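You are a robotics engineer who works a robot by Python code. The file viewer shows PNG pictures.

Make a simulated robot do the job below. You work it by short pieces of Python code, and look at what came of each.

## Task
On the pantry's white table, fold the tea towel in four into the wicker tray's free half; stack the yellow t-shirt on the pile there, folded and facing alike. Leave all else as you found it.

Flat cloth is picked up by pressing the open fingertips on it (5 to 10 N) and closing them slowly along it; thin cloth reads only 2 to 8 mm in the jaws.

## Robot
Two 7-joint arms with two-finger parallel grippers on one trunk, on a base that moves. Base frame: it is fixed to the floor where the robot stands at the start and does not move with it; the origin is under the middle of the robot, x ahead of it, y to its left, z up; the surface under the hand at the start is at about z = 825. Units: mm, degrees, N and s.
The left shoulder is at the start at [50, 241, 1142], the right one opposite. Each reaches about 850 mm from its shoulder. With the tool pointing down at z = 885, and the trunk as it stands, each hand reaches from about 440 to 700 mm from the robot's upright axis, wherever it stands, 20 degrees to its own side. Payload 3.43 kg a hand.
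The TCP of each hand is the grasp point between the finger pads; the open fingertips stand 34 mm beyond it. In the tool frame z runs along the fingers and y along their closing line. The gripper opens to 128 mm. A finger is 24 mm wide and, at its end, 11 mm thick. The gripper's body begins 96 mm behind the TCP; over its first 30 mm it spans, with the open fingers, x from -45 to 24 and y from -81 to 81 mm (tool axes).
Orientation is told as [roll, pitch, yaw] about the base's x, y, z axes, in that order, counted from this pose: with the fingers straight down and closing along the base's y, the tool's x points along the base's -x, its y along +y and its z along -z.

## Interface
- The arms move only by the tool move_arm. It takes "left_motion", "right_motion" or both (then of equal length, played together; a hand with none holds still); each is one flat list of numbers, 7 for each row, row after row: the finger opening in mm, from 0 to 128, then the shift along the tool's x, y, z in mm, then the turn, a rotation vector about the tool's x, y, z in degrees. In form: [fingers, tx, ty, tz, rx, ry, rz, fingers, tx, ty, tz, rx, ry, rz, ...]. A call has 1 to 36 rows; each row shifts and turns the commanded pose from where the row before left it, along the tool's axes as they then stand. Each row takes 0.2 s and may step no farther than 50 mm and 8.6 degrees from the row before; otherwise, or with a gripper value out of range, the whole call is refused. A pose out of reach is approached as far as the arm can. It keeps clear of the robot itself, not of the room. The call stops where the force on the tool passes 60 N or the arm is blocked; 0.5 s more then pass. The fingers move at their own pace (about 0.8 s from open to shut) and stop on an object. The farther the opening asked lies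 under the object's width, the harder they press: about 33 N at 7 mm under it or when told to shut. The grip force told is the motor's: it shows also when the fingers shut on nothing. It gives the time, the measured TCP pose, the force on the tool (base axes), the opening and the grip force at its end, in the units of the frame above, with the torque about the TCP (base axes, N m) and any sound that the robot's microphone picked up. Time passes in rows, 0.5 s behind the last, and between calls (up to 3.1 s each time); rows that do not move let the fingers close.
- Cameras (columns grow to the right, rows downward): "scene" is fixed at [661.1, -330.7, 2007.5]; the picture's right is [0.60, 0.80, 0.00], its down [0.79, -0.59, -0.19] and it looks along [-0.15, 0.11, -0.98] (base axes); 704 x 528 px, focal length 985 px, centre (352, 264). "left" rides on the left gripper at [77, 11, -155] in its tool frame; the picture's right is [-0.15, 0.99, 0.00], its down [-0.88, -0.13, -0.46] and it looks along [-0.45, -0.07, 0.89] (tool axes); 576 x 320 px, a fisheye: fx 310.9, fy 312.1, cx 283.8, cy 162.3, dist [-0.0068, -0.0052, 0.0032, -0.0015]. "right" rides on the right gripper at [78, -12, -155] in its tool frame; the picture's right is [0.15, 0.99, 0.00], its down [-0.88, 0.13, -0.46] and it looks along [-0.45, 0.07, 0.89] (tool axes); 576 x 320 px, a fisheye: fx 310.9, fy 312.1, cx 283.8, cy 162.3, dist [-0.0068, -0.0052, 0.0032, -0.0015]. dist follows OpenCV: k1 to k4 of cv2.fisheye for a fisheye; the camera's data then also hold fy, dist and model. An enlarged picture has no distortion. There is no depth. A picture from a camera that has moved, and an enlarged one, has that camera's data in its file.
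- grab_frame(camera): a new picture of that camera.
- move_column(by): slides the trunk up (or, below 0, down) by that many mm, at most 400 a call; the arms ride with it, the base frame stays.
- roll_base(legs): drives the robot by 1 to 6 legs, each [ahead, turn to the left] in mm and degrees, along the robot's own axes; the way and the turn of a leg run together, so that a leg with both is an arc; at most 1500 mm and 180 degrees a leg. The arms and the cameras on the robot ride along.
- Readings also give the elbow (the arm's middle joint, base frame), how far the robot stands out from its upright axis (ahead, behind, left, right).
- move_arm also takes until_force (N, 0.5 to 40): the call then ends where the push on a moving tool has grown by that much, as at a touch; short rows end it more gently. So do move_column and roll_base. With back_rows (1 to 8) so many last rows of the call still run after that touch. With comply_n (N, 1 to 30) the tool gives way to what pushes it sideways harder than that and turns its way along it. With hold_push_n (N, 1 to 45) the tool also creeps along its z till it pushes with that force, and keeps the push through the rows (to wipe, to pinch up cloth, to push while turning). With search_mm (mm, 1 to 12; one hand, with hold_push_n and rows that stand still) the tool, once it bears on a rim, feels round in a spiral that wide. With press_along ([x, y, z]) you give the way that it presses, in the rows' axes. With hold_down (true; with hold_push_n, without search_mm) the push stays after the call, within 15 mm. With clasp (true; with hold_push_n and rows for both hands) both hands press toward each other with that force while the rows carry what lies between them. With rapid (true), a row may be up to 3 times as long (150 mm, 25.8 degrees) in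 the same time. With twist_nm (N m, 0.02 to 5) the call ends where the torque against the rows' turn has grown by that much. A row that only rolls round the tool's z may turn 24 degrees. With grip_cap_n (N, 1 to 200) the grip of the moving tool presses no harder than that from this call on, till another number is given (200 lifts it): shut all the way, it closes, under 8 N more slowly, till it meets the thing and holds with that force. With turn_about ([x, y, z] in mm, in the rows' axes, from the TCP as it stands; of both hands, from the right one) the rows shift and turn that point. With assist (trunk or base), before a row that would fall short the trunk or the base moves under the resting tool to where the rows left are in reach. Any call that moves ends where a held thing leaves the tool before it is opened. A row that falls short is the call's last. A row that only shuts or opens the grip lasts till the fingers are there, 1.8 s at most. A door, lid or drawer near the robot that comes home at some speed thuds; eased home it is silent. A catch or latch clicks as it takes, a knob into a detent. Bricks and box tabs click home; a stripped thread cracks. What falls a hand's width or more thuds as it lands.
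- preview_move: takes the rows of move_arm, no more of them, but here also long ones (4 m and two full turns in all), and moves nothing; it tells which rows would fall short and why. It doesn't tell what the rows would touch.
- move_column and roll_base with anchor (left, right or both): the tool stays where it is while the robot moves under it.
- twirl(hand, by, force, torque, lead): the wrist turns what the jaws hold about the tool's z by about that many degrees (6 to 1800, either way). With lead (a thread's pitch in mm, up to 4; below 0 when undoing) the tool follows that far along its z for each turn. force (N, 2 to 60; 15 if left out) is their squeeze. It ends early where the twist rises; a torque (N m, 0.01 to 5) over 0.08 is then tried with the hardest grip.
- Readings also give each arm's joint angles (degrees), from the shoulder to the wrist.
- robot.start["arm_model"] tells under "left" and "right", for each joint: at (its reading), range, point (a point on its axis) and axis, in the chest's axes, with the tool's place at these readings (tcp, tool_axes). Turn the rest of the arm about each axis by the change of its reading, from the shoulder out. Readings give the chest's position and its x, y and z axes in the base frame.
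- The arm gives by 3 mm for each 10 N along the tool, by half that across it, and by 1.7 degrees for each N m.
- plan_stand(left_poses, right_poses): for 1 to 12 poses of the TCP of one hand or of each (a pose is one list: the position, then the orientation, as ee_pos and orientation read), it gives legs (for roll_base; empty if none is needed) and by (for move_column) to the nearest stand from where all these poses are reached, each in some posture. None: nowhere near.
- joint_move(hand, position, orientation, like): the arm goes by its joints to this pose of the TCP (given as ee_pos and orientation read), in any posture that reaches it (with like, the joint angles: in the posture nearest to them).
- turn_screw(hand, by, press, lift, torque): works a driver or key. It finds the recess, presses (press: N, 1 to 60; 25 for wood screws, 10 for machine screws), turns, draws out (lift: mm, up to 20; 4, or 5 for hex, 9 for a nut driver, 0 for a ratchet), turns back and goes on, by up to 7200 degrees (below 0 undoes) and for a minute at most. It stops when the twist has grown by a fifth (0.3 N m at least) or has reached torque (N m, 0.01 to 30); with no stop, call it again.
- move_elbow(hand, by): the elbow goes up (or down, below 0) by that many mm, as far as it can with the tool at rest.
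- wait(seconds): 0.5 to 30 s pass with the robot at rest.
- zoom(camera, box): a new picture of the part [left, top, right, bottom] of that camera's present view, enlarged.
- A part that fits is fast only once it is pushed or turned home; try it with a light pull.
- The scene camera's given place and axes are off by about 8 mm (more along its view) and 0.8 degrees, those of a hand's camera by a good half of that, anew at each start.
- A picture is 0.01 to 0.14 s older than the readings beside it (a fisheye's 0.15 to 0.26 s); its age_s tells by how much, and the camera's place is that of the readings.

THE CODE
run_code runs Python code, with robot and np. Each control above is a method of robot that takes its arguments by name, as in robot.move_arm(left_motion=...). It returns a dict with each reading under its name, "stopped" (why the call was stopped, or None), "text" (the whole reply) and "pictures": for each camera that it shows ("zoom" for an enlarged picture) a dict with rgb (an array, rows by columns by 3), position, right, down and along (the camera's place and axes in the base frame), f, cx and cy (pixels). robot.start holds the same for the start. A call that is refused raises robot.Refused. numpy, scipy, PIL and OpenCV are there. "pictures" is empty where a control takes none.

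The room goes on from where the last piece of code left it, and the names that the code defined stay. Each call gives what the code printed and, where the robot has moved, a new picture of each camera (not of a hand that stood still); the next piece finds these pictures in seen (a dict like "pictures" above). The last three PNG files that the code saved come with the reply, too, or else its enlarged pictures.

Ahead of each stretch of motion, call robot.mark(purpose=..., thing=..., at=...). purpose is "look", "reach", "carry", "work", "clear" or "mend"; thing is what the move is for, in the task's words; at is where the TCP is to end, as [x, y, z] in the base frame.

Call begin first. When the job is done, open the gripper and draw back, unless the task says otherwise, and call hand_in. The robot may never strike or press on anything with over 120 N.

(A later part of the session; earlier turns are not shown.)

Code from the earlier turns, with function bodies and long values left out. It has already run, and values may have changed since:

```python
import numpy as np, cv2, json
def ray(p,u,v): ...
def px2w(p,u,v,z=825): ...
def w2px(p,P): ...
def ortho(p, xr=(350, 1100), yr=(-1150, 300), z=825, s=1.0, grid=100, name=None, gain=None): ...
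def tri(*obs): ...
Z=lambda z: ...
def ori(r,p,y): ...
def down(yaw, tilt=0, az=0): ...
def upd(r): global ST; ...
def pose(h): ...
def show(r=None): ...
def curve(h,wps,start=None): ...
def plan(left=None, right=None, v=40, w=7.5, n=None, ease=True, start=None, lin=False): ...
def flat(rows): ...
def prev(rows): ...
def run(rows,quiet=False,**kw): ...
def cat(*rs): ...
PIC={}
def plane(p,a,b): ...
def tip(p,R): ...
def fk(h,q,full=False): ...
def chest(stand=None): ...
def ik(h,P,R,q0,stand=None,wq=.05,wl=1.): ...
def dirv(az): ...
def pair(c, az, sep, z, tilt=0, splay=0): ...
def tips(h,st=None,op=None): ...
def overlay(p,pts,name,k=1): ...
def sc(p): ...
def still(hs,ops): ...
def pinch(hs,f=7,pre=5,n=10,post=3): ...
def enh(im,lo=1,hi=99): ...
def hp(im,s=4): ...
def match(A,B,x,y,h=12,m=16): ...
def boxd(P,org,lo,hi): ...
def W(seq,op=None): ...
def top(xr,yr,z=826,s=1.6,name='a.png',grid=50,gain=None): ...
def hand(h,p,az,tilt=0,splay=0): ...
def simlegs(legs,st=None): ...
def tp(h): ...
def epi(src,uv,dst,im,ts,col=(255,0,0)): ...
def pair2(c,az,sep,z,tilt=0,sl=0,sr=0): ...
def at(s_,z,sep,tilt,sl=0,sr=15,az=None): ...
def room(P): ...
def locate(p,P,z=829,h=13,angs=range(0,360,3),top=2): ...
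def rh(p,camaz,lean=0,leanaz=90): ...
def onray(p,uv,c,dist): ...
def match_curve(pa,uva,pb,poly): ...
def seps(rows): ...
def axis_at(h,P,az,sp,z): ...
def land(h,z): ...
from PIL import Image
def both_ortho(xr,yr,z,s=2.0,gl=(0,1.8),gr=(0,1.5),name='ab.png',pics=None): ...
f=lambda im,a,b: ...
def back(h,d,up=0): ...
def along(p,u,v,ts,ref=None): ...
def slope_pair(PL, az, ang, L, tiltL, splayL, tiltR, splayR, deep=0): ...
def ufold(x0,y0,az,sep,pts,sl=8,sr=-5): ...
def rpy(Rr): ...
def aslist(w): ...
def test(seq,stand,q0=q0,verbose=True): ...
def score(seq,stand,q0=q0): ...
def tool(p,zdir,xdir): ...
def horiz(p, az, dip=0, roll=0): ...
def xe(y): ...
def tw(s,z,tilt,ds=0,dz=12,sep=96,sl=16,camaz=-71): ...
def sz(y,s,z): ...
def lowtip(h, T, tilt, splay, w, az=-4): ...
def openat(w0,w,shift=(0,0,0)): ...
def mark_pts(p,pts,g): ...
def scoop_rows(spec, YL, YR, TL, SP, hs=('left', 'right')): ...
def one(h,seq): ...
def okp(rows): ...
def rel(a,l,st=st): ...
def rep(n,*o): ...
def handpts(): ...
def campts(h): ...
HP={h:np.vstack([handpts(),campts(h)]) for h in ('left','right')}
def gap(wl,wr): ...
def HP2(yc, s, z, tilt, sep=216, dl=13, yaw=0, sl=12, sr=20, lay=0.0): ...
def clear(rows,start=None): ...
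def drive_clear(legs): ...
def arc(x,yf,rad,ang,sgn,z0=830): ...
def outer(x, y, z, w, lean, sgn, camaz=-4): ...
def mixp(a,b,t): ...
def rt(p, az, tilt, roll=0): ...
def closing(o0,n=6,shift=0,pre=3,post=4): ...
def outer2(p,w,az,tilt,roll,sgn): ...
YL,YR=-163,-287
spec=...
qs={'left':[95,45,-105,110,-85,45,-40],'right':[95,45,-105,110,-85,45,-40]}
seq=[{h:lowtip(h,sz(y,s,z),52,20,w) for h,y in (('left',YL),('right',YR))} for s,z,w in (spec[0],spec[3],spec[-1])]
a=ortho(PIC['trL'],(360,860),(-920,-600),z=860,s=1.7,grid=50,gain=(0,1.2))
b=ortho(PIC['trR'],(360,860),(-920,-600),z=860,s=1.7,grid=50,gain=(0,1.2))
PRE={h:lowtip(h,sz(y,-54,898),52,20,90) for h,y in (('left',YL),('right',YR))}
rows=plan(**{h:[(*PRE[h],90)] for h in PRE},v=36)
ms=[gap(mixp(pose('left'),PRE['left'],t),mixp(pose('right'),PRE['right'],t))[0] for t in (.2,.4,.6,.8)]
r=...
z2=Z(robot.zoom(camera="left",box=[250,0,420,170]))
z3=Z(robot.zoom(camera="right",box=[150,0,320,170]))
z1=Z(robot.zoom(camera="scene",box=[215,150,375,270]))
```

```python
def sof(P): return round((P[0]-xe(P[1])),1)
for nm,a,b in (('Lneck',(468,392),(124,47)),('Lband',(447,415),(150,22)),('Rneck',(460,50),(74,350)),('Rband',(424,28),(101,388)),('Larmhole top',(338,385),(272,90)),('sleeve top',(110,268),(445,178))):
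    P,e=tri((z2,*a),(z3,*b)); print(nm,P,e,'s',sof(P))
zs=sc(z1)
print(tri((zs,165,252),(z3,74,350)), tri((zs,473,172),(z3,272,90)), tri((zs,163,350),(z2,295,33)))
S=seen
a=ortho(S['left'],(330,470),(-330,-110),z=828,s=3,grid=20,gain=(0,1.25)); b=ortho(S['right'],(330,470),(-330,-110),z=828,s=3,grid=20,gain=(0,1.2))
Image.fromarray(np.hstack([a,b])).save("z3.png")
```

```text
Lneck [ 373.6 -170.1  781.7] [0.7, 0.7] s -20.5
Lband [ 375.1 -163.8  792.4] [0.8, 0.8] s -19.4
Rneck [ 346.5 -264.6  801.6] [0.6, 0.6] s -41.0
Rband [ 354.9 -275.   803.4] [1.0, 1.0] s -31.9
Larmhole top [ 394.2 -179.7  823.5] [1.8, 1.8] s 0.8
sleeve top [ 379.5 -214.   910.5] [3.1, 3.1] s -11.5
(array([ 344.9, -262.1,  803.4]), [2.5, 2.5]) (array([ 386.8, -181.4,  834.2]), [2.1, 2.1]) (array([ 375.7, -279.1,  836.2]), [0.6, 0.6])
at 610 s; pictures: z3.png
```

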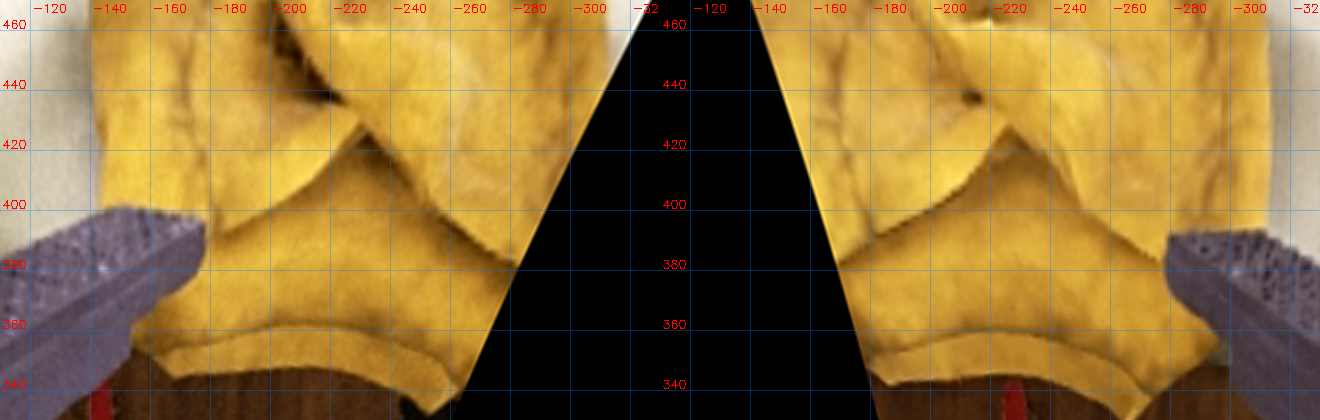

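```python
YL,YR=-160,-289
robot.mark(purpose="reach",thing="shoulders of the yellow t-shirt",at=[float(v) for v in lowtip('left',sz(YL,-4,830),52,20,0)[0]])
r=upd(robot.move_column(by=-113)); show(r)
spec=[(-51,775,102),(-42,766,110),(-26,766,110),(-13,768,110),(-8,780,104),(-8,794,92),(-8,807,80),(-7,819,68),(-6,826,54),(-5,829,40)]
rows=scoop_rows(spec,YL,YR,52,20)
if okp(rows):
    r=run(rows)
    z2=Z(robot.zoom(camera="left",box=[210,20,410,220])); z3=Z(robot.zoom(camera="right",box=[160,20,360,220]))
    Image.fromarray(np.hstack([f(z2["rgb"],0,1.25),f(z3["rgb"],0,1.2)])).save("z2.png")
```

```text
stopped: None
left [343.7, -147.9, 840.8] [-53.7, 12.1, 69.9] F [0.3, 0.7, -4.2] open 90.9 gf 0.0 q [111.7, 35.7, -123.5, 136.1, -154.7, 60.5, 28.2] elb [203.0, 212.0, 1112.0]
right [333.4, -295.1, 840.3] [53.9, 12.0, -78.0] F [2.3, -2.5, 1.7] open 90.9 gf 0.0 q [108.5, 44.6, -121.5, 137.5, -155.9, 57.5, 20.1] elb [112.0, -639.0, 1090.0]
t 612.0 base [-125.0, -170.2, -4.7] chest [-125.7, -171.2, 1025.9] out [530.0, 280.0, 480.0, 520.0]
PREVIEW 10 every row is in reach
stopped: stopped in row 10 (right hand): the held thing left the tool; the commanded pose is now the measured one
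left [377.4, -146.4, 863.7] [-53.8, 12.1, 69.9] F [-0.3, 1.6, -2.3] open 40.2 gf 0.0 q [113.3, 38.1, -120.2, 130.5, -147.6, 54.9, 20.1] elb [195.0, 223.0, 1116.0]
right [366.8, -299.6, 864.9] [53.6, 12.5, -78.0] F [1.8, -1.9, 2.9] open 40.6 gf 0.1 q [109.6, 46.0, -116.6, 131.5, -146.4, 52.4, 11.4] elb [105.0, -643.0, 1093.0]
t 615.0 base [-124.9, -170.2, -4.7] chest [-125.8, -171.1, 1025.1] out [550.0, 280.0, 490.0, 520.0]
at 615 s; pictures: scene, right, left, z2.png
```

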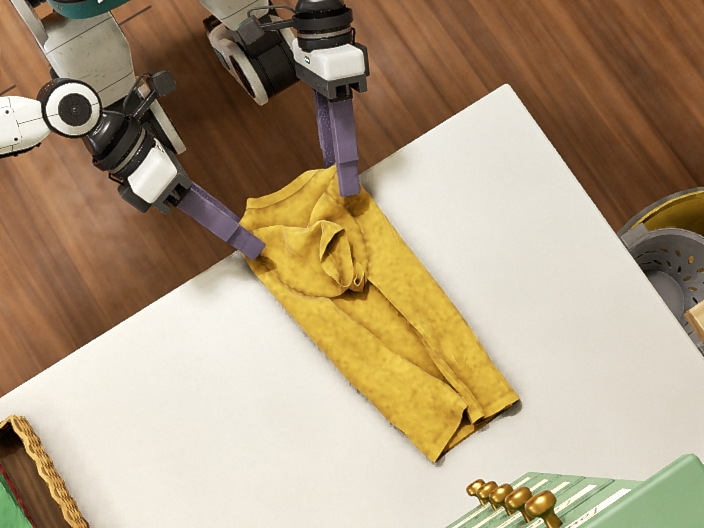

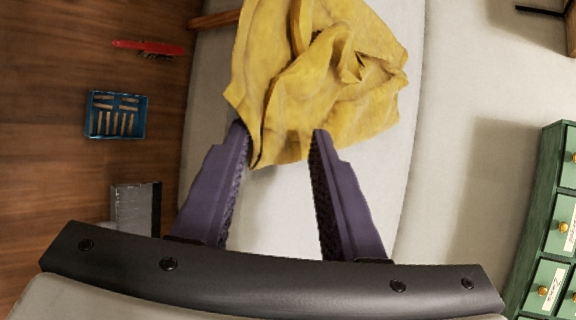

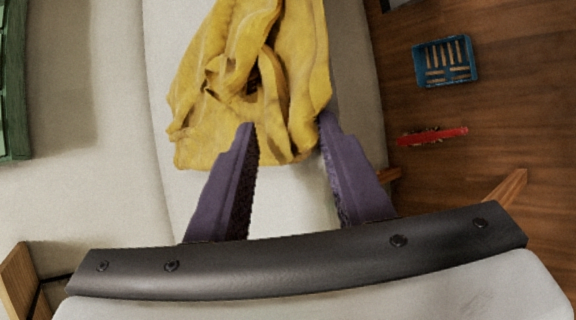

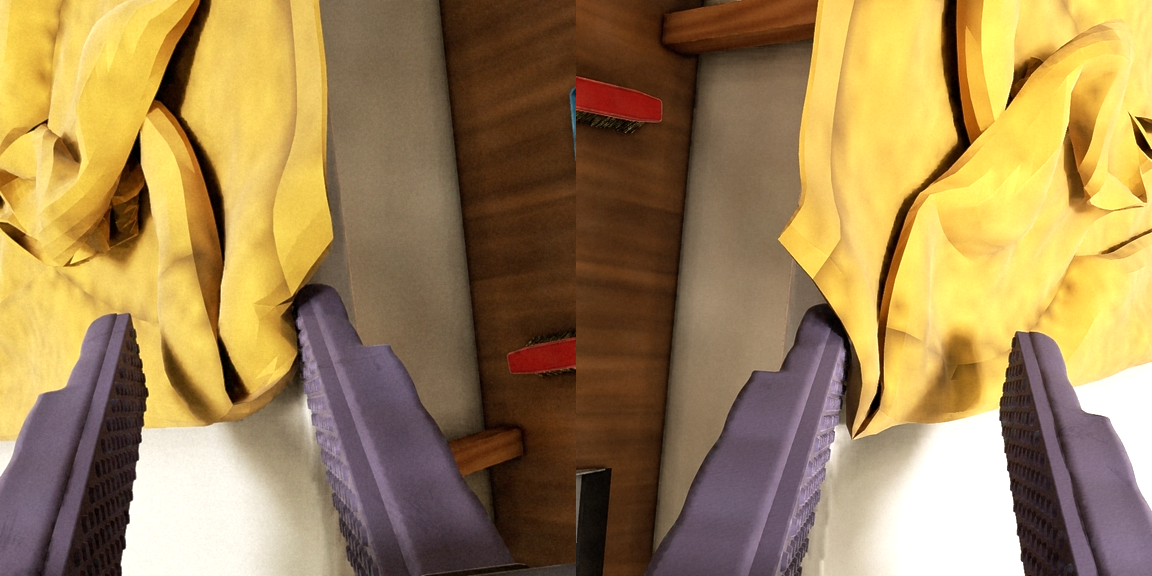

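```python
z1=Z(robot.zoom(camera="scene",box=[290,140,390,215])); z4=Z(robot.zoom(camera="scene",box=[205,190,305,265]))
Image.fromarray(np.hstack([f(z4["rgb"],0,1.15),f(z1["rgb"],0,1.15)])).save("z1.png")
z2=Z(robot.zoom(camera="left",box=[260,80,360,180])); z3=Z(robot.zoom(camera="right",box=[210,80,310,180]))
Image.fromarray(np.hstack([f(z2["rgb"],0,1.2),f(z3["rgb"],0,1.15)])).save("z2.png")
print(tips('left').round(),tips('right').round())
```

```text
[[ 418. -150.  857.]
 [ 410. -172.  862.]
 [ 417. -172.  871.]
 [ 425. -150.  866.]
 [ 393. -148.  826.]
 [ 385. -170.  831.]
 [ 379. -169.  822.]
 [ 387. -147.  817.]] [[ 383. -300.  827.]
 [ 378. -277.  832.]
 [ 371. -277.  823.]
 [ 376. -300.  818.]
 [ 408. -302.  859.]
 [ 403. -279.  864.]
 [ 410. -280.  872.]
 [ 414. -303.  867.]]
at 615 s; pictures: z1.png, z2.png
```

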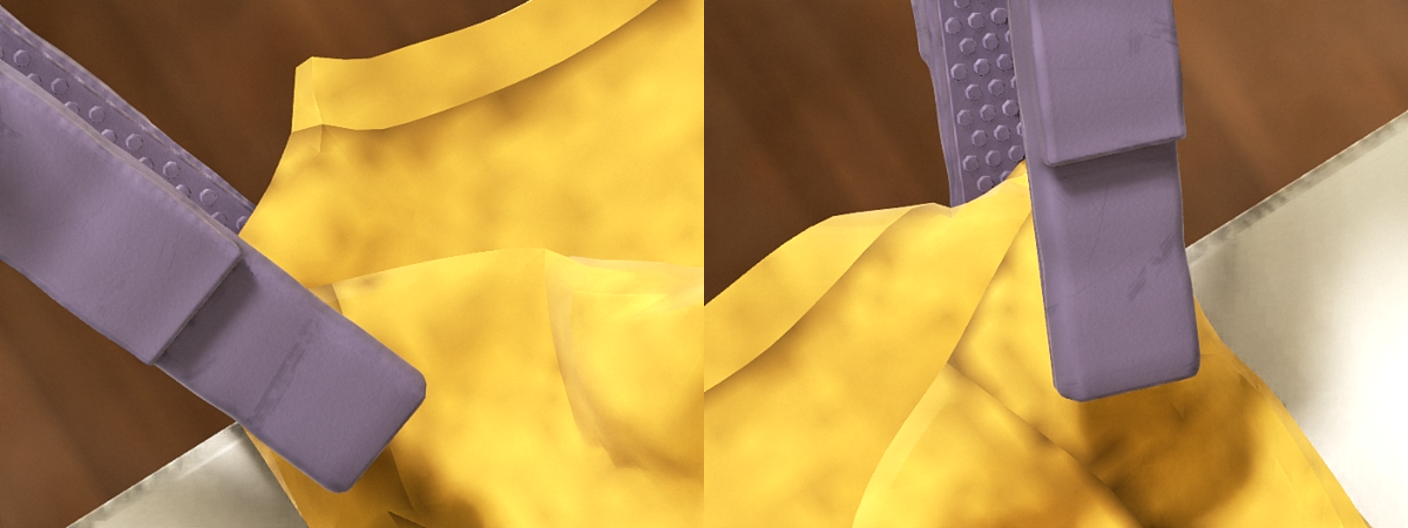

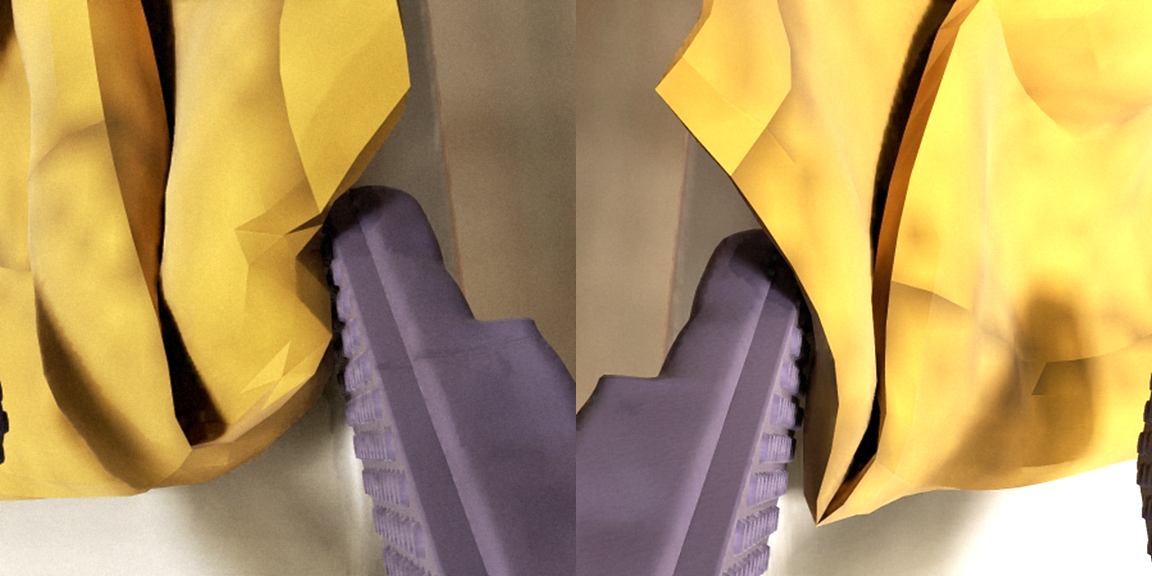

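```python
spec=[(-4.5,830,38),(-4,831,26),(-3.5,832,14),(-3.5,832,0),(-3.5,832,0),(-3.5,832,0),(-3.5,832,0)]
rows=scoop_rows(spec,YL,YR,52,20)
r=run(rows)
z2=Z(robot.zoom(camera="left",box=[220,50,360,190])); z3=Z(robot.zoom(camera="right",box=[210,50,350,190]))
Image.fromarray(np.hstack([f(z2["rgb"],0,1.2),f(z3["rgb"],0,1.15)])).save("z2.png")
```

```text
stopped: None
left [367.3, -146.9, 853.1] [-54.3, 12.0, 69.7] F [1.2, 1.4, -1.6] open 5.1 gf 33.1 q [110.9, 38.0, -120.3, 132.4, -151.3, 57.4, 22.2] elb [199.0, 222.0, 1107.0]
right [360.5, -298.8, 856.7] [55.3, 11.9, -77.7] F [8.0, -1.3, 11.2] open 3.9 gf 32.5 q [106.8, 46.2, -116.6, 133.2, -152.1, 55.0, 13.8] elb [107.0, -644.0, 1082.0]
t 616.5 base [-124.9, -170.2, -4.7] chest [-125.9, -171.1, 1025.2] out [530.0, 280.0, 490.0, 520.0]
at 617 s; pictures: scene, right, left, z2.png
```

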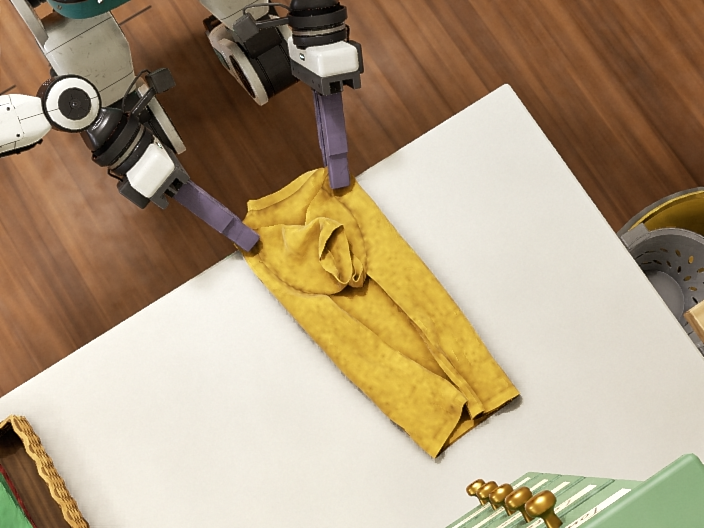

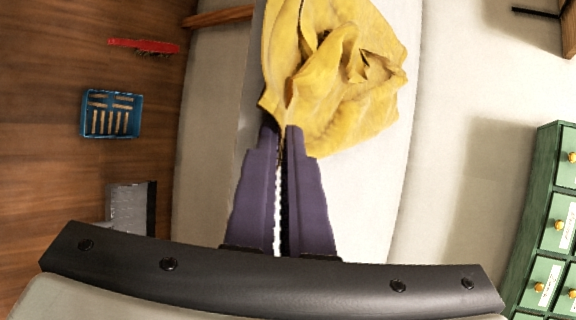

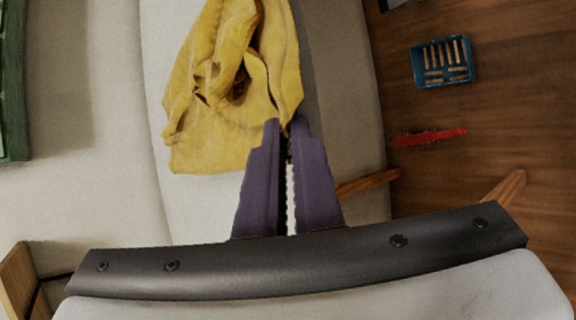

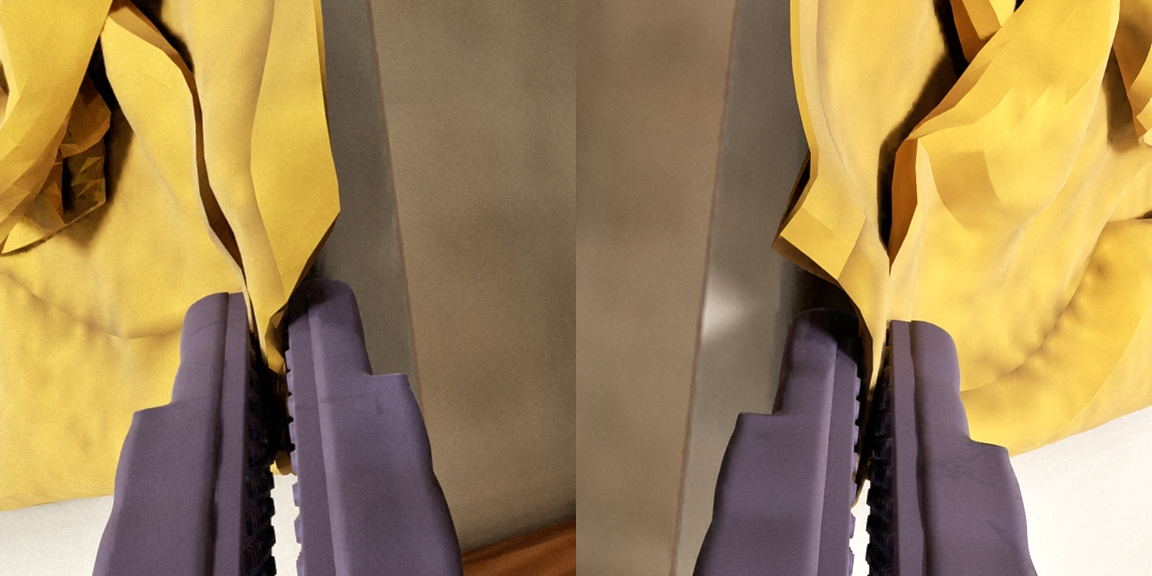

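```python
print(tp('left'),tp('right'),np.linalg.norm(tp('left')-tp('right')))
AZP=-3
def PP(x,z,tilt,sep=131,dy=0,splay=20,az=AZP):
    y=-764.5-0.048*(x-503)+dy
    return pair((x,y),az,sep,z,tilt,splay)
U=[PP(585,1235,32),PP(580,1195,32),PP(490,1110,26),PP(410,1030,20),PP(500,990,14),PP(562,890,8),PP(600,900,10)]
qs={'left':[130,40,-96,93,-73,83,-37],'right':[130,35,-100,90,-65,75,-40]}
for st in ((0,-600,-18,1139),(-20,-660,-10,1139)):
    print(st); test(U,st,qs)
for w in U:
    print([round(room(w[h][0]+w[h][1].apply(HP[h])).min()-15) for h in w],end=' ')
```

```text
[ 391.76477385 -160.34802476  833.69315918] [ 386.96101082 -288.94561296  837.76046562] 128.7515390636693
(0, -600, -18, 1139)
left [132.  25. -96.  75. -76.  80. -28.] 0.0 elb [ 362. -345. 1332.] wr [ 459. -604. 1450.] wr-axis 459
left [130.  28. -97.  84. -79.  76. -23.] 0.0 elb [ 369. -330. 1319.] wr [ 454. -603. 1410.] wr-axis 454
left [129.  34. -99. 107. -80.  72.  -5.] 0.0 elb [ 370. -302. 1306.] wr [ 387. -600. 1338.] wr-axis 387
left [ 126.   34. -101.  123.  -83.   67.   12.] 0.0 elb [ 378. -302. 1294.] wr [ 332. -598. 1268.] wr-axis 332
left [ 116.   35. -104.  105.  -81.   64.   -8.] 0.0 elb [ 401. -307. 1250.] wr [ 447. -603. 1236.] wr-axis 447
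left [ 102.   31. -107.   87.  -79.   59.  -23.] 0.0 elb [ 424. -333. 1189.] wr [ 535. -608. 1141.] wr-axis 535
left [ 101.   29. -106.   79.  -78.   60.  -29.] 0.0 elb [ 426. -345. 1188.] wr [ 564. -609. 1150.] wr-axis 564
right [125.  18. -93.  51. -61.  80. -72.] 0.1 elb [ 186. -992. 1310.] wr [ 442. -919. 1450.] wr-axis 545
right [122.  23. -94.  62. -62.  74. -68.] 0.0 elb [  178. -1018.  1295.] wr [ 438. -919. 1410.] wr-axis 542
right [122.  38. -98.  93. -65.  69. -54.] 0.1 elb [  127. -1079.  1272.] wr [ 371. -916. 1338.] wr-axis 487
right [ 120.   48. -102.  113.  -68.   65.  -46.] 0.0 elb [   90. -1112.  1247.] wr [ 315. -913. 1268.] wr-axis 444
right [ 110.   33. -102.   86.  -64.   68.  -58.] 0.1 elb [  169. -1068.  1229.] wr [ 430. -919. 1236.] wr-axis 535
right [  97.   18. -103.   59.  -63.   69.  -71.] 0.1 elb [  233. -1013.  1169.] wr [ 518. -923. 1141.] wr-axis 610
right [  95.   11. -102.   44.  -62.   72.  -78.] 0.1 elb [ 252. -979. 1164.] wr [ 548. -924. 1150.] wr-axis 637
(-20, -660, -10, 1139)
left [129.  22. -94.  69. -74.  79. -39.] 0.0 elb [ 314. -373. 1324.] wr [ 459. -604. 1450.] wr-axis 482
left [127.  26. -95.  78. -76.  74. -34.] 0.0 elb [ 319. -354. 1310.] wr [ 454. -603. 1410.] wr-axis 477
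left [126.  34. -97. 103. -78.  70. -17.] 0.1 elb [ 312. -312. 1295.] wr [ 387. -600. 1338.] wr-axis 411
left [ 123.   38. -100.  121.  -81.   66.   -2.] 0.0 elb [ 315. -298. 1278.] wr [ 332. -598. 1268.] wr-axis 357
left [ 113.   34. -102.  100.  -78.   65.  -20.] 0.1 elb [ 344. -321. 1239.] wr [ 447. -603. 1236.] wr-axis 470
left [  99.   27. -103.   79.  -76.   61.  -36.] 0.1 elb [ 371. -359. 1178.] wr [ 535. -608. 1141.] wr-axis 557
left [  98.   24. -102.   69.  -75.   63.  -42.] 0.0 elb [ 375. -377. 1175.] wr [ 564. -609. 1150.] wr-axis 586
right [127.  22. -96.  59. -63.  78. -62.] 0.1 elb [  203. -1042.  1317.] wr [ 442. -919. 1450.] wr-axis 530
right [125.  26. -97.  69. -65.  72. -58.] 0.0 elb [  198. -1065.  1303.] wr [ 438. -919. 1410.] wr-axis 526
right [ 126.   40. -101.   98.  -68.   67.  -43.] 0.1 elb [  159. -1122.  1282.] wr [ 371. -916. 1338.] wr-axis 467
right [ 124.   48. -105.  117.  -71.   63.  -33.] 0.0 elb [  133. -1152.  1260.] wr [ 315. -913. 1268.] wr-axis 420
right [ 113.   36. -105.   92.  -67.   65.  -47.] 0.1 elb [  199. -1111.  1238.] wr [ 430. -919. 1236.] wr-axis 519
right [  99.   24. -105.   67.  -65.   65.  -61.] 0.1 elb [  254. -1061.  1177.] wr [ 518. -923. 1141.] wr-axis 599
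right [  97.   18. -104.   55.  -64.   67.  -67.] 0.0 elb [  269. -1034.  1172.] wr [ 548. -924. 1150.] wr-axis 626
[82, 80] [87, 85] [172, 175] [239, 242] [136, 139] [83, 83] [50, 50]
at 617 s; pictures: none, as the robot has not moved
```

```python
yc=-224.6
def PT(s,z,tilt,sep=130):
    c=sz(yc,s,z); w=pair(c[:2],-4,sep,z,tilt,20); 
    w['right']=(w['right'][0]-[0,0,3],w['right'][1]); return w
fin=PT(45,1275,30)
robot.mark(purpose="carry",thing="yellow t-shirt",at=[float(v) for v in fin['left'][0]])
r=upd(robot.move_column(by=113)); show(r)
rows=plan(**W([PT(45,1040,44),PT(60,1160,35),fin],0),v=28)
if okp(rows):
    r=run(rows)
    z2=Z(robot.zoom(camera="left",box=[200,0,420,220])); z3=Z(robot.zoom(camera="right",box=[150,0,370,220]))
    Image.fromarray(np.hstack([f(z2["rgb"],0,1.2),f(z3["rgb"],0,1.15)])).save("z2.png")
    z1=Z(robot.zoom(camera="scene",box=[200,60,440,240])); Image.fromarray(f(z1["rgb"],0,1.25)).save("z1.png")
```

```text
stopped: None
left [366.8, -146.6, 964.1] [-53.7, 12.1, 69.9] F [0.5, 1.9, -4.6] open 4.7 gf 32.6 q [111.2, 37.9, -120.6, 132.3, -150.8, 57.1, 22.3] elb [199.0, 222.0, 1221.0]
right [356.7, -298.4, 963.6] [53.9, 12.2, -77.9] F [2.3, -2.1, 2.9] open 3.9 gf 32.8 q [107.3, 46.0, -117.4, 133.3, -151.0, 54.3, 13.9] elb [108.0, -643.0, 1197.0]
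t 618.5 base [-124.9, -170.2, -4.7] chest [-125.5, -171.3, 1138.0] out [530.0, 280.0, 490.0, 520.0]
PREVIEW 15 every row is in reach
stopped: None
left [424.8, -149.3, 1303.2] [-31.6, 17.4, 75.8] F [1.0, 0.9, -3.2] open 4.7 gf 33.1 q [137.9, 21.8, -99.4, 66.2, -59.6, 80.6, -46.3] elb [151.0, 146.0, 1355.0]
right [413.8, -302.9, 1300.8] [31.6, 17.3, -83.7] F [1.5, -1.2, 0.1] open 3.9 gf 33.1 q [136.1, 25.1, -96.8, 67.3, -61.4, 82.2, -48.8] elb [97.0, -545.0, 1345.0]
t 622.3 base [-124.9, -170.2, -4.7] chest [-125.6, -171.3, 1138.7] out [580.0, 280.0, 410.0, 420.0]
at 624 s; pictures: scene, right, left, z2.png, z1.png
```

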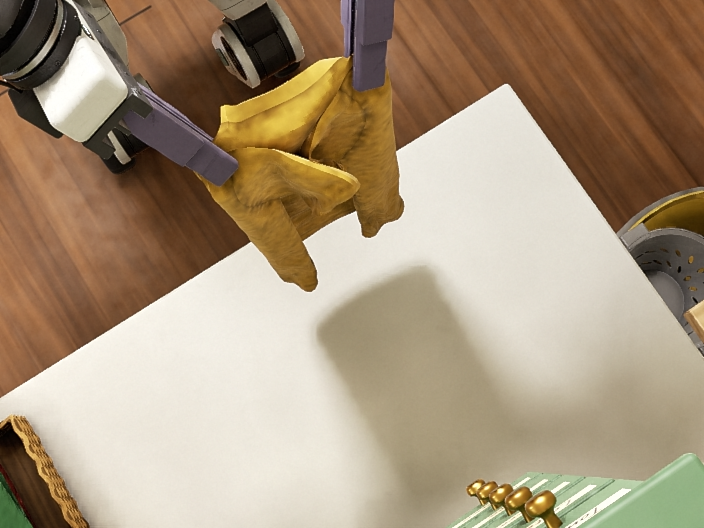

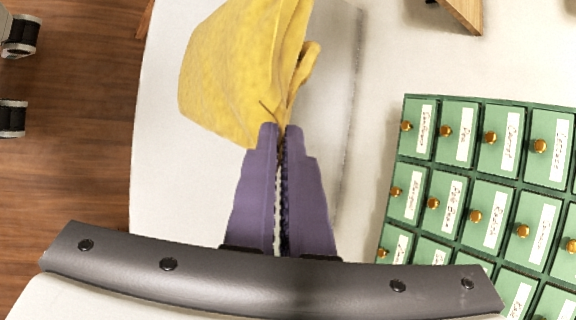

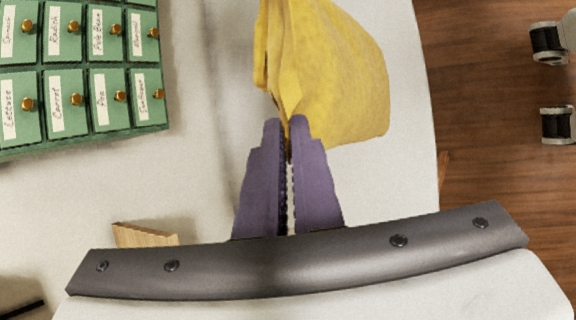

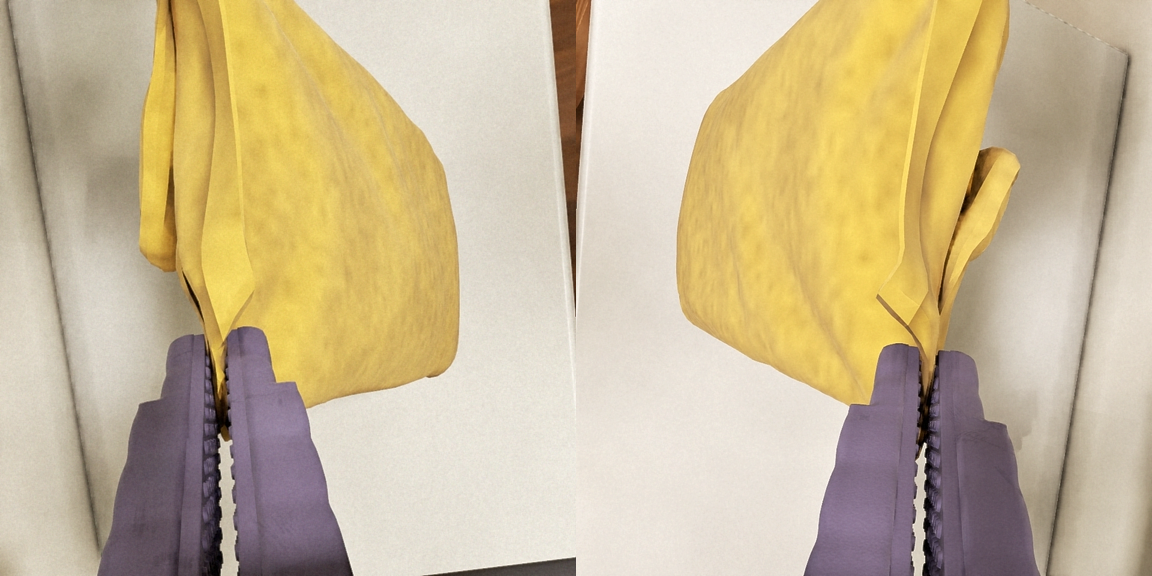

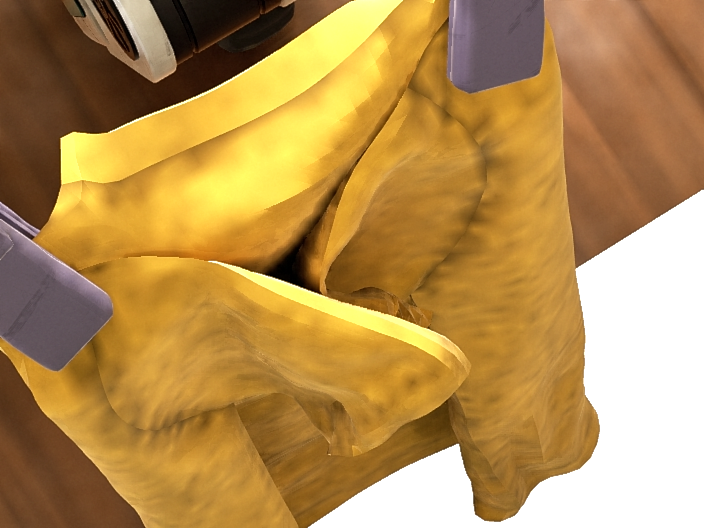

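```python
S=seen
zp=top((380,580),(-340,-110),z=935,s=3.4,name='a.png',grid=20,gain=(0,1.25))
ps=sc(S['scene'])
for nm,uv in (('Lbottom',(388,133)),('x',(386,70)),('y',(366,30))): print(nm,[px2w(S['left'],*uv,z).round() for z in (925,935,960)])
for nm,uv in (('Rbottom',(183,118)),('x',(179,85)),('y',(192,38))): print(nm,[px2w(S['right'],*uv,z).round() for z in (925,935,960)])
```

```text
Lbottom [array([ 462., -136.,  925.]), array([ 460., -136.,  935.]), array([ 453., -138.,  960.])]
x [array([ 444., -241.,  925.]), array([ 441., -240.,  935.]), array([ 436., -236.,  960.])]
y [array([ 462., -319.,  925.]), array([ 459., -316.,  935.]), array([ 453., -308.,  960.])]
Rbottom [array([ 452., -295.,  925.]), array([ 450., -294.,  935.]), array([ 443., -294.,  960.])]
x [array([ 442., -240.,  925.]), array([ 439., -240.,  935.]), array([ 433., -242.,  960.])]
y [array([ 457., -157.,  925.]), array([ 454., -159.,  935.]), array([ 447., -165.,  960.])]
at 624 s; pictures: a.png
```

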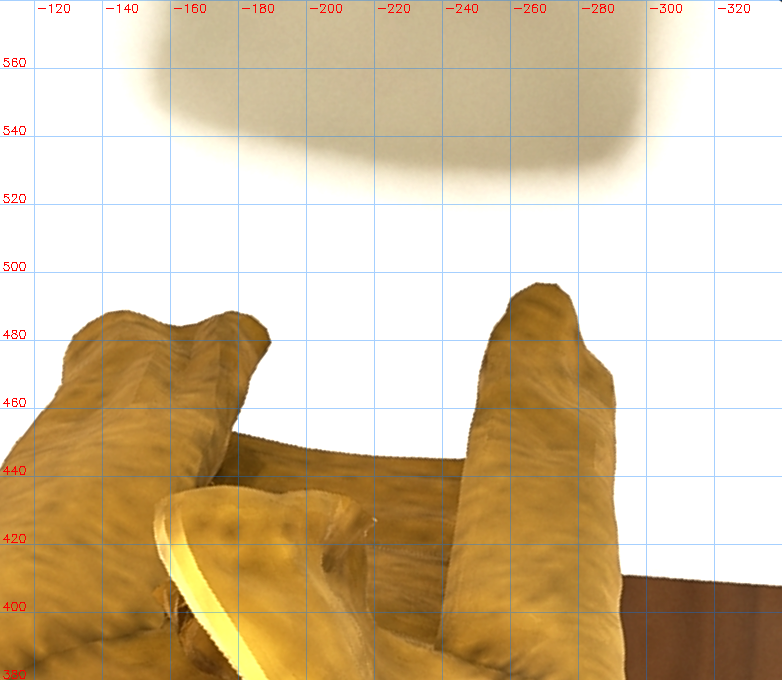

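```python
legs=[[0,-78.3],[350,0],[123,67]]
m=drive_clear(legs)
if m>35:
    robot.mark(purpose="carry",thing="yellow t-shirt",at=[535,-690,1303])
    r=upd(robot.roll_base(legs=legs)); show(r); print(r['text'][-400:])
    print(tp('left'),tp('right'))
```

```text
drive ends [  -6.8 -605.9  -16. ] clear 108
stopped: None
left [535.6, -699.0, 1303.0] [-31.6, 17.3, 64.1] F [0.0, 1.5, -2.9] open 4.7 gf 33.0 q [137.9, 21.8, -99.3, 66.2, -59.8, 80.6, -46.2] elb [328.0, -354.0, 1355.0]
right [493.5, -847.3, 1300.4] [31.5, 17.4, -95.2] F [1.9, -1.0, 2.0] open 3.9 gf 33.1 q [135.9, 25.2, -96.5, 67.1, -61.3, 82.3, -49.2] elb [134.0, -1020.0, 1345.0]
t 632.8 base [-10.1, -608.7, -16.6] chest [-7.7, -607.9, 1138.7] out [580.0, 280.0, 410.0, 420.0]
ening: 3.9
right_finger_force: 33.1
right_joint angles: [135.9, 25.2, -96.5, 67.1, -61.3, 82.3, -49.2]
right_elbow: [134.0, -1020.0, 1345.0]
trunk travel left (down, up): [-310.0, 91.0]
robot x, y, heading: [-10.1, -608.7, -16.6]
stands out: [580.0, 280.0, 410.0, 420.0]
chest position: [-7.7, -607.9, 1138.7]
chest axes: [[0.9593, -0.2824, -0.0002], [0.2824, 0.9593, -0.0001], [0.0003, 0.0001, 1.0]]
[ 547.86453047 -714.52847813 1275.35135339] [ 511.97754268 -840.27663955 1272.73679656]
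at 633 s; pictures: scene, right, left
```

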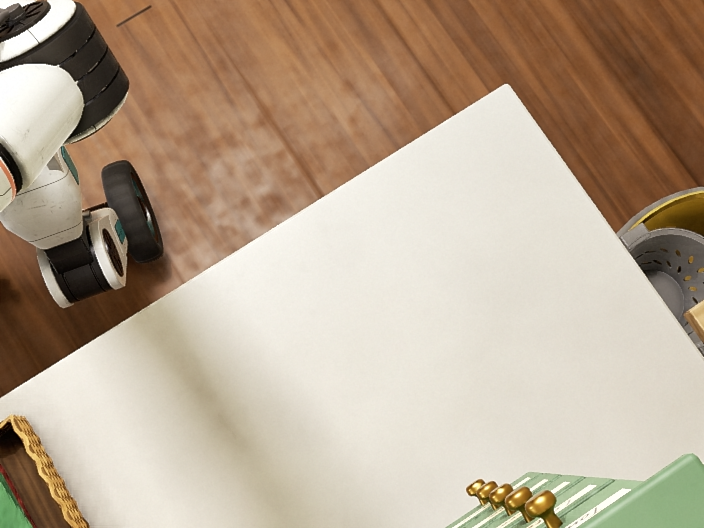

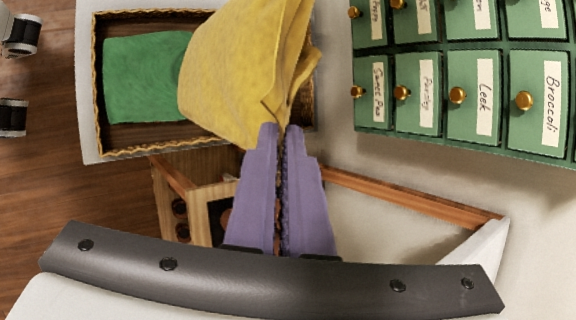

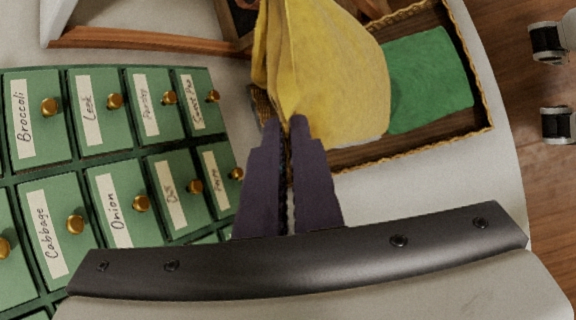

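```python
z2=Z(robot.zoom(camera="left",box=[340,0,520,180])); z3=Z(robot.zoom(camera="right",box=[70,0,250,180]))
Image.fromarray(np.hstack([f(z2["rgb"],0,1.25),f(z3["rgb"],0,1.15)])).save("z2.png")
a=ortho(z2,(360,660),(-920,-610),z=860,s=2,grid=50,gain=(0,1.3)); b=ortho(z3,(360,660),(-920,-610),z=860,s=2,grid=50,gain=(0,1.2))
Image.fromarray(np.hstack([a,b])).save("z3.png")
```

```text
at 637 s; pictures: z2.png, z3.png
```

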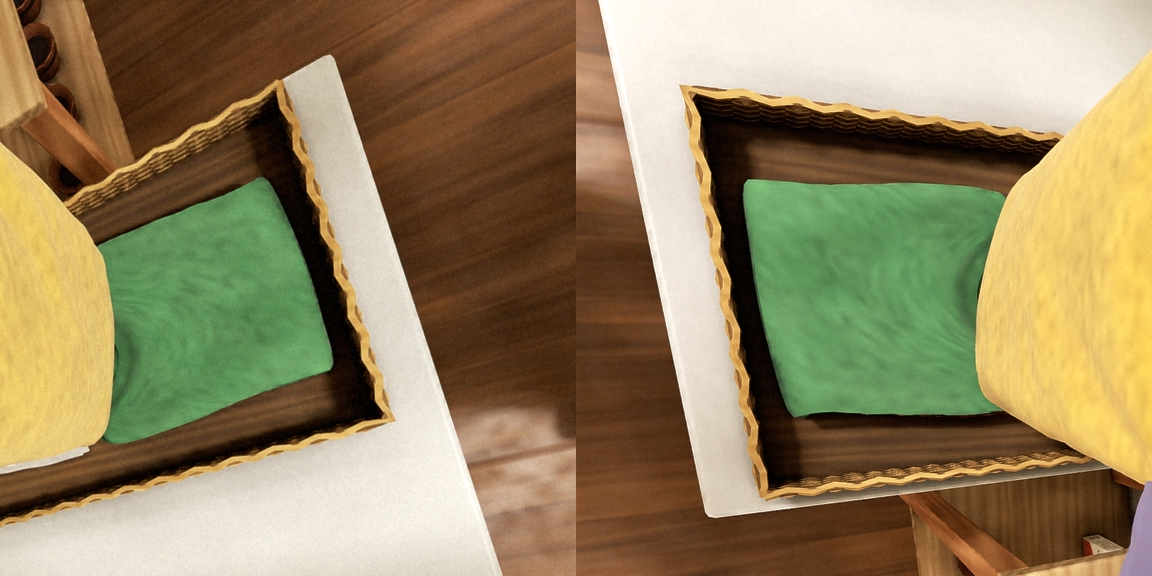

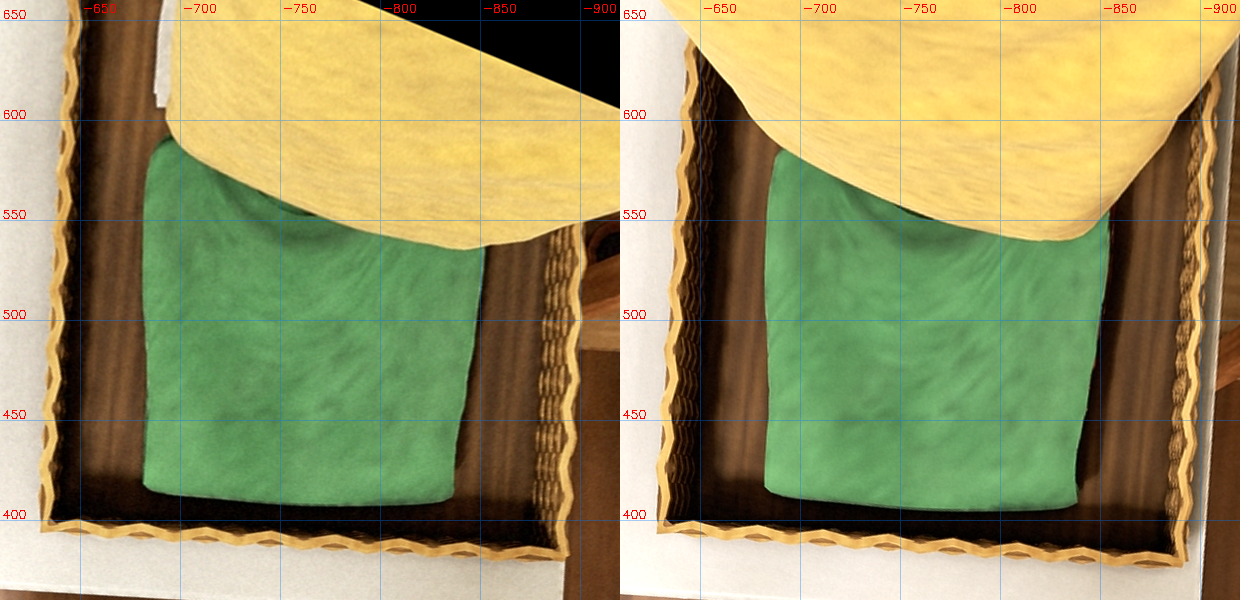

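```python
def PP(x,z,tilt,sep=131,dy=0,splay=20,az=-3):
    y=-764.5-0.048*(x-503)+dy
    w=pair((x,y),az,sep,z,tilt,splay); w['right']=(w['right'][0]-[0,0,2],w['right'][1]); return w
U=[PP(566,1232,29,dy=-9),PP(570,1200,28,dy=-9),PP(538,1170,23,dy=-8),PP(490,1120,16,dy=-5),PP(445,1072,9,dy=-3),PP(418,1042,5,dy=-1)]
rows=plan(**W(U,0),v=16,w=4); clear(rows)
if okp(rows):
    robot.mark(purpose="carry",thing="yellow t-shirt",at=[float(v) for v in U[-1]['left'][0]])
    r=run(rows)
    z2=Z(robot.zoom(camera="left",box=[140,0,440,220])); z3=Z(robot.zoom(camera="right",box=[130,0,430,220]))
    Image.fromarray(np.hstack([f(z2["rgb"],0,1.25),f(z3["rgb"],0,1.15)])).save("z2.png")
```

```text
CLEAR {'left': (95, 6, 'body low', 1141), 'right': (94, 6, 'body low', 1139)}
PREVIEW 21 every row is in reach
stopped: None
left [419.2, -684.1, 1073.8] [-5.3, 20.0, 85.2] F [1.6, 0.6, -0.2] open 4.7 gf 33.1 q [129.8, 32.6, -108.6, 106.8, -58.8, 64.9, -9.7] elb [355.0, -306.0, 1307.0]
right [411.3, -837.8, 1072.0] [5.0, 19.9, -91.2] F [0.8, 0.0, 2.2] open 3.5 gf 32.8 q [117.7, 37.8, -100.3, 92.9, -55.8, 79.5, -50.5] elb [143.0, -1086.0, 1254.0]
t 641.7 base [-10.1, -608.7, -16.6] chest [-7.9, -607.9, 1138.2] out [540.0, 280.0, 460.0, 480.0]
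at 642 s; pictures: scene, right, left, z2.png
```

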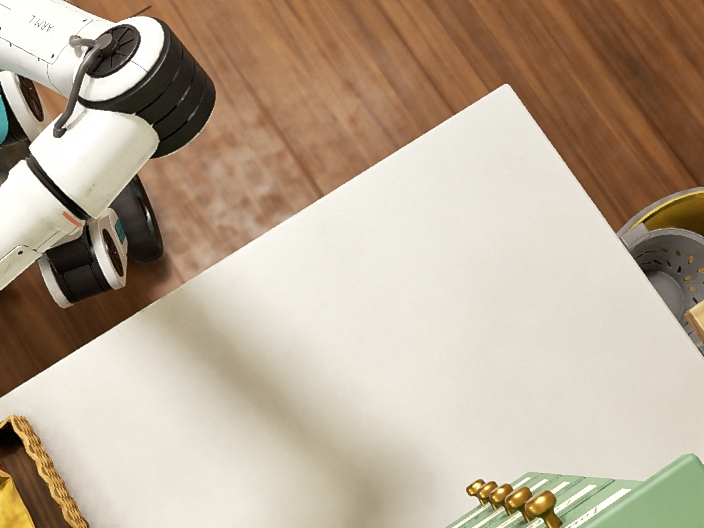

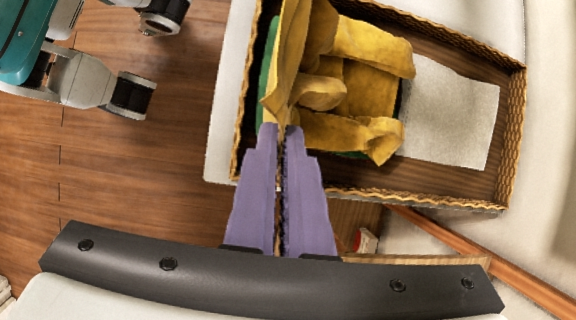

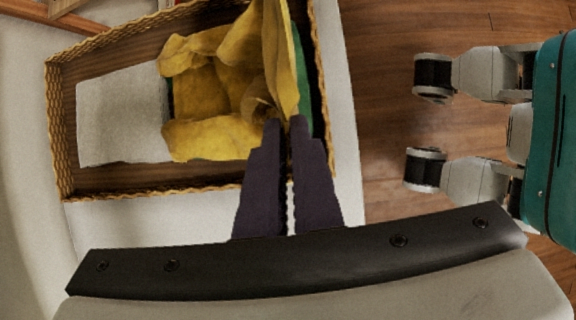

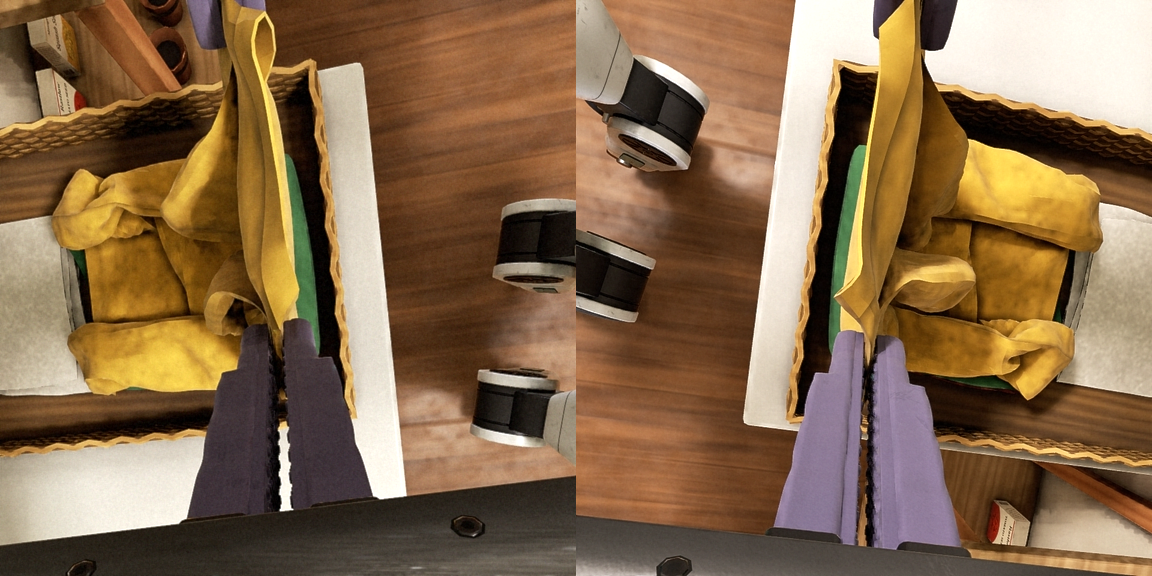

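```python
z2=Z(robot.zoom(camera="left",box=[150,20,320,190])); z3=Z(robot.zoom(camera="right",box=[255,0,425,170]))
Image.fromarray(np.hstack([f(z2["rgb"],0,1.3),f(z3["rgb"],0,1.2)])).save("z2.png")
a=ortho(z2,(380,680),(-900,-630),z=866,s=2.3,grid=50,gain=(0,1.3)); b=ortho(z3,(380,680),(-900,-630),z=866,s=2.3,grid=50,gain=(0,1.2))
Image.fromarray(np.hstack([a,b])).save("z3.png")
```

```text
at 642 s; pictures: z2.png, z3.png
```

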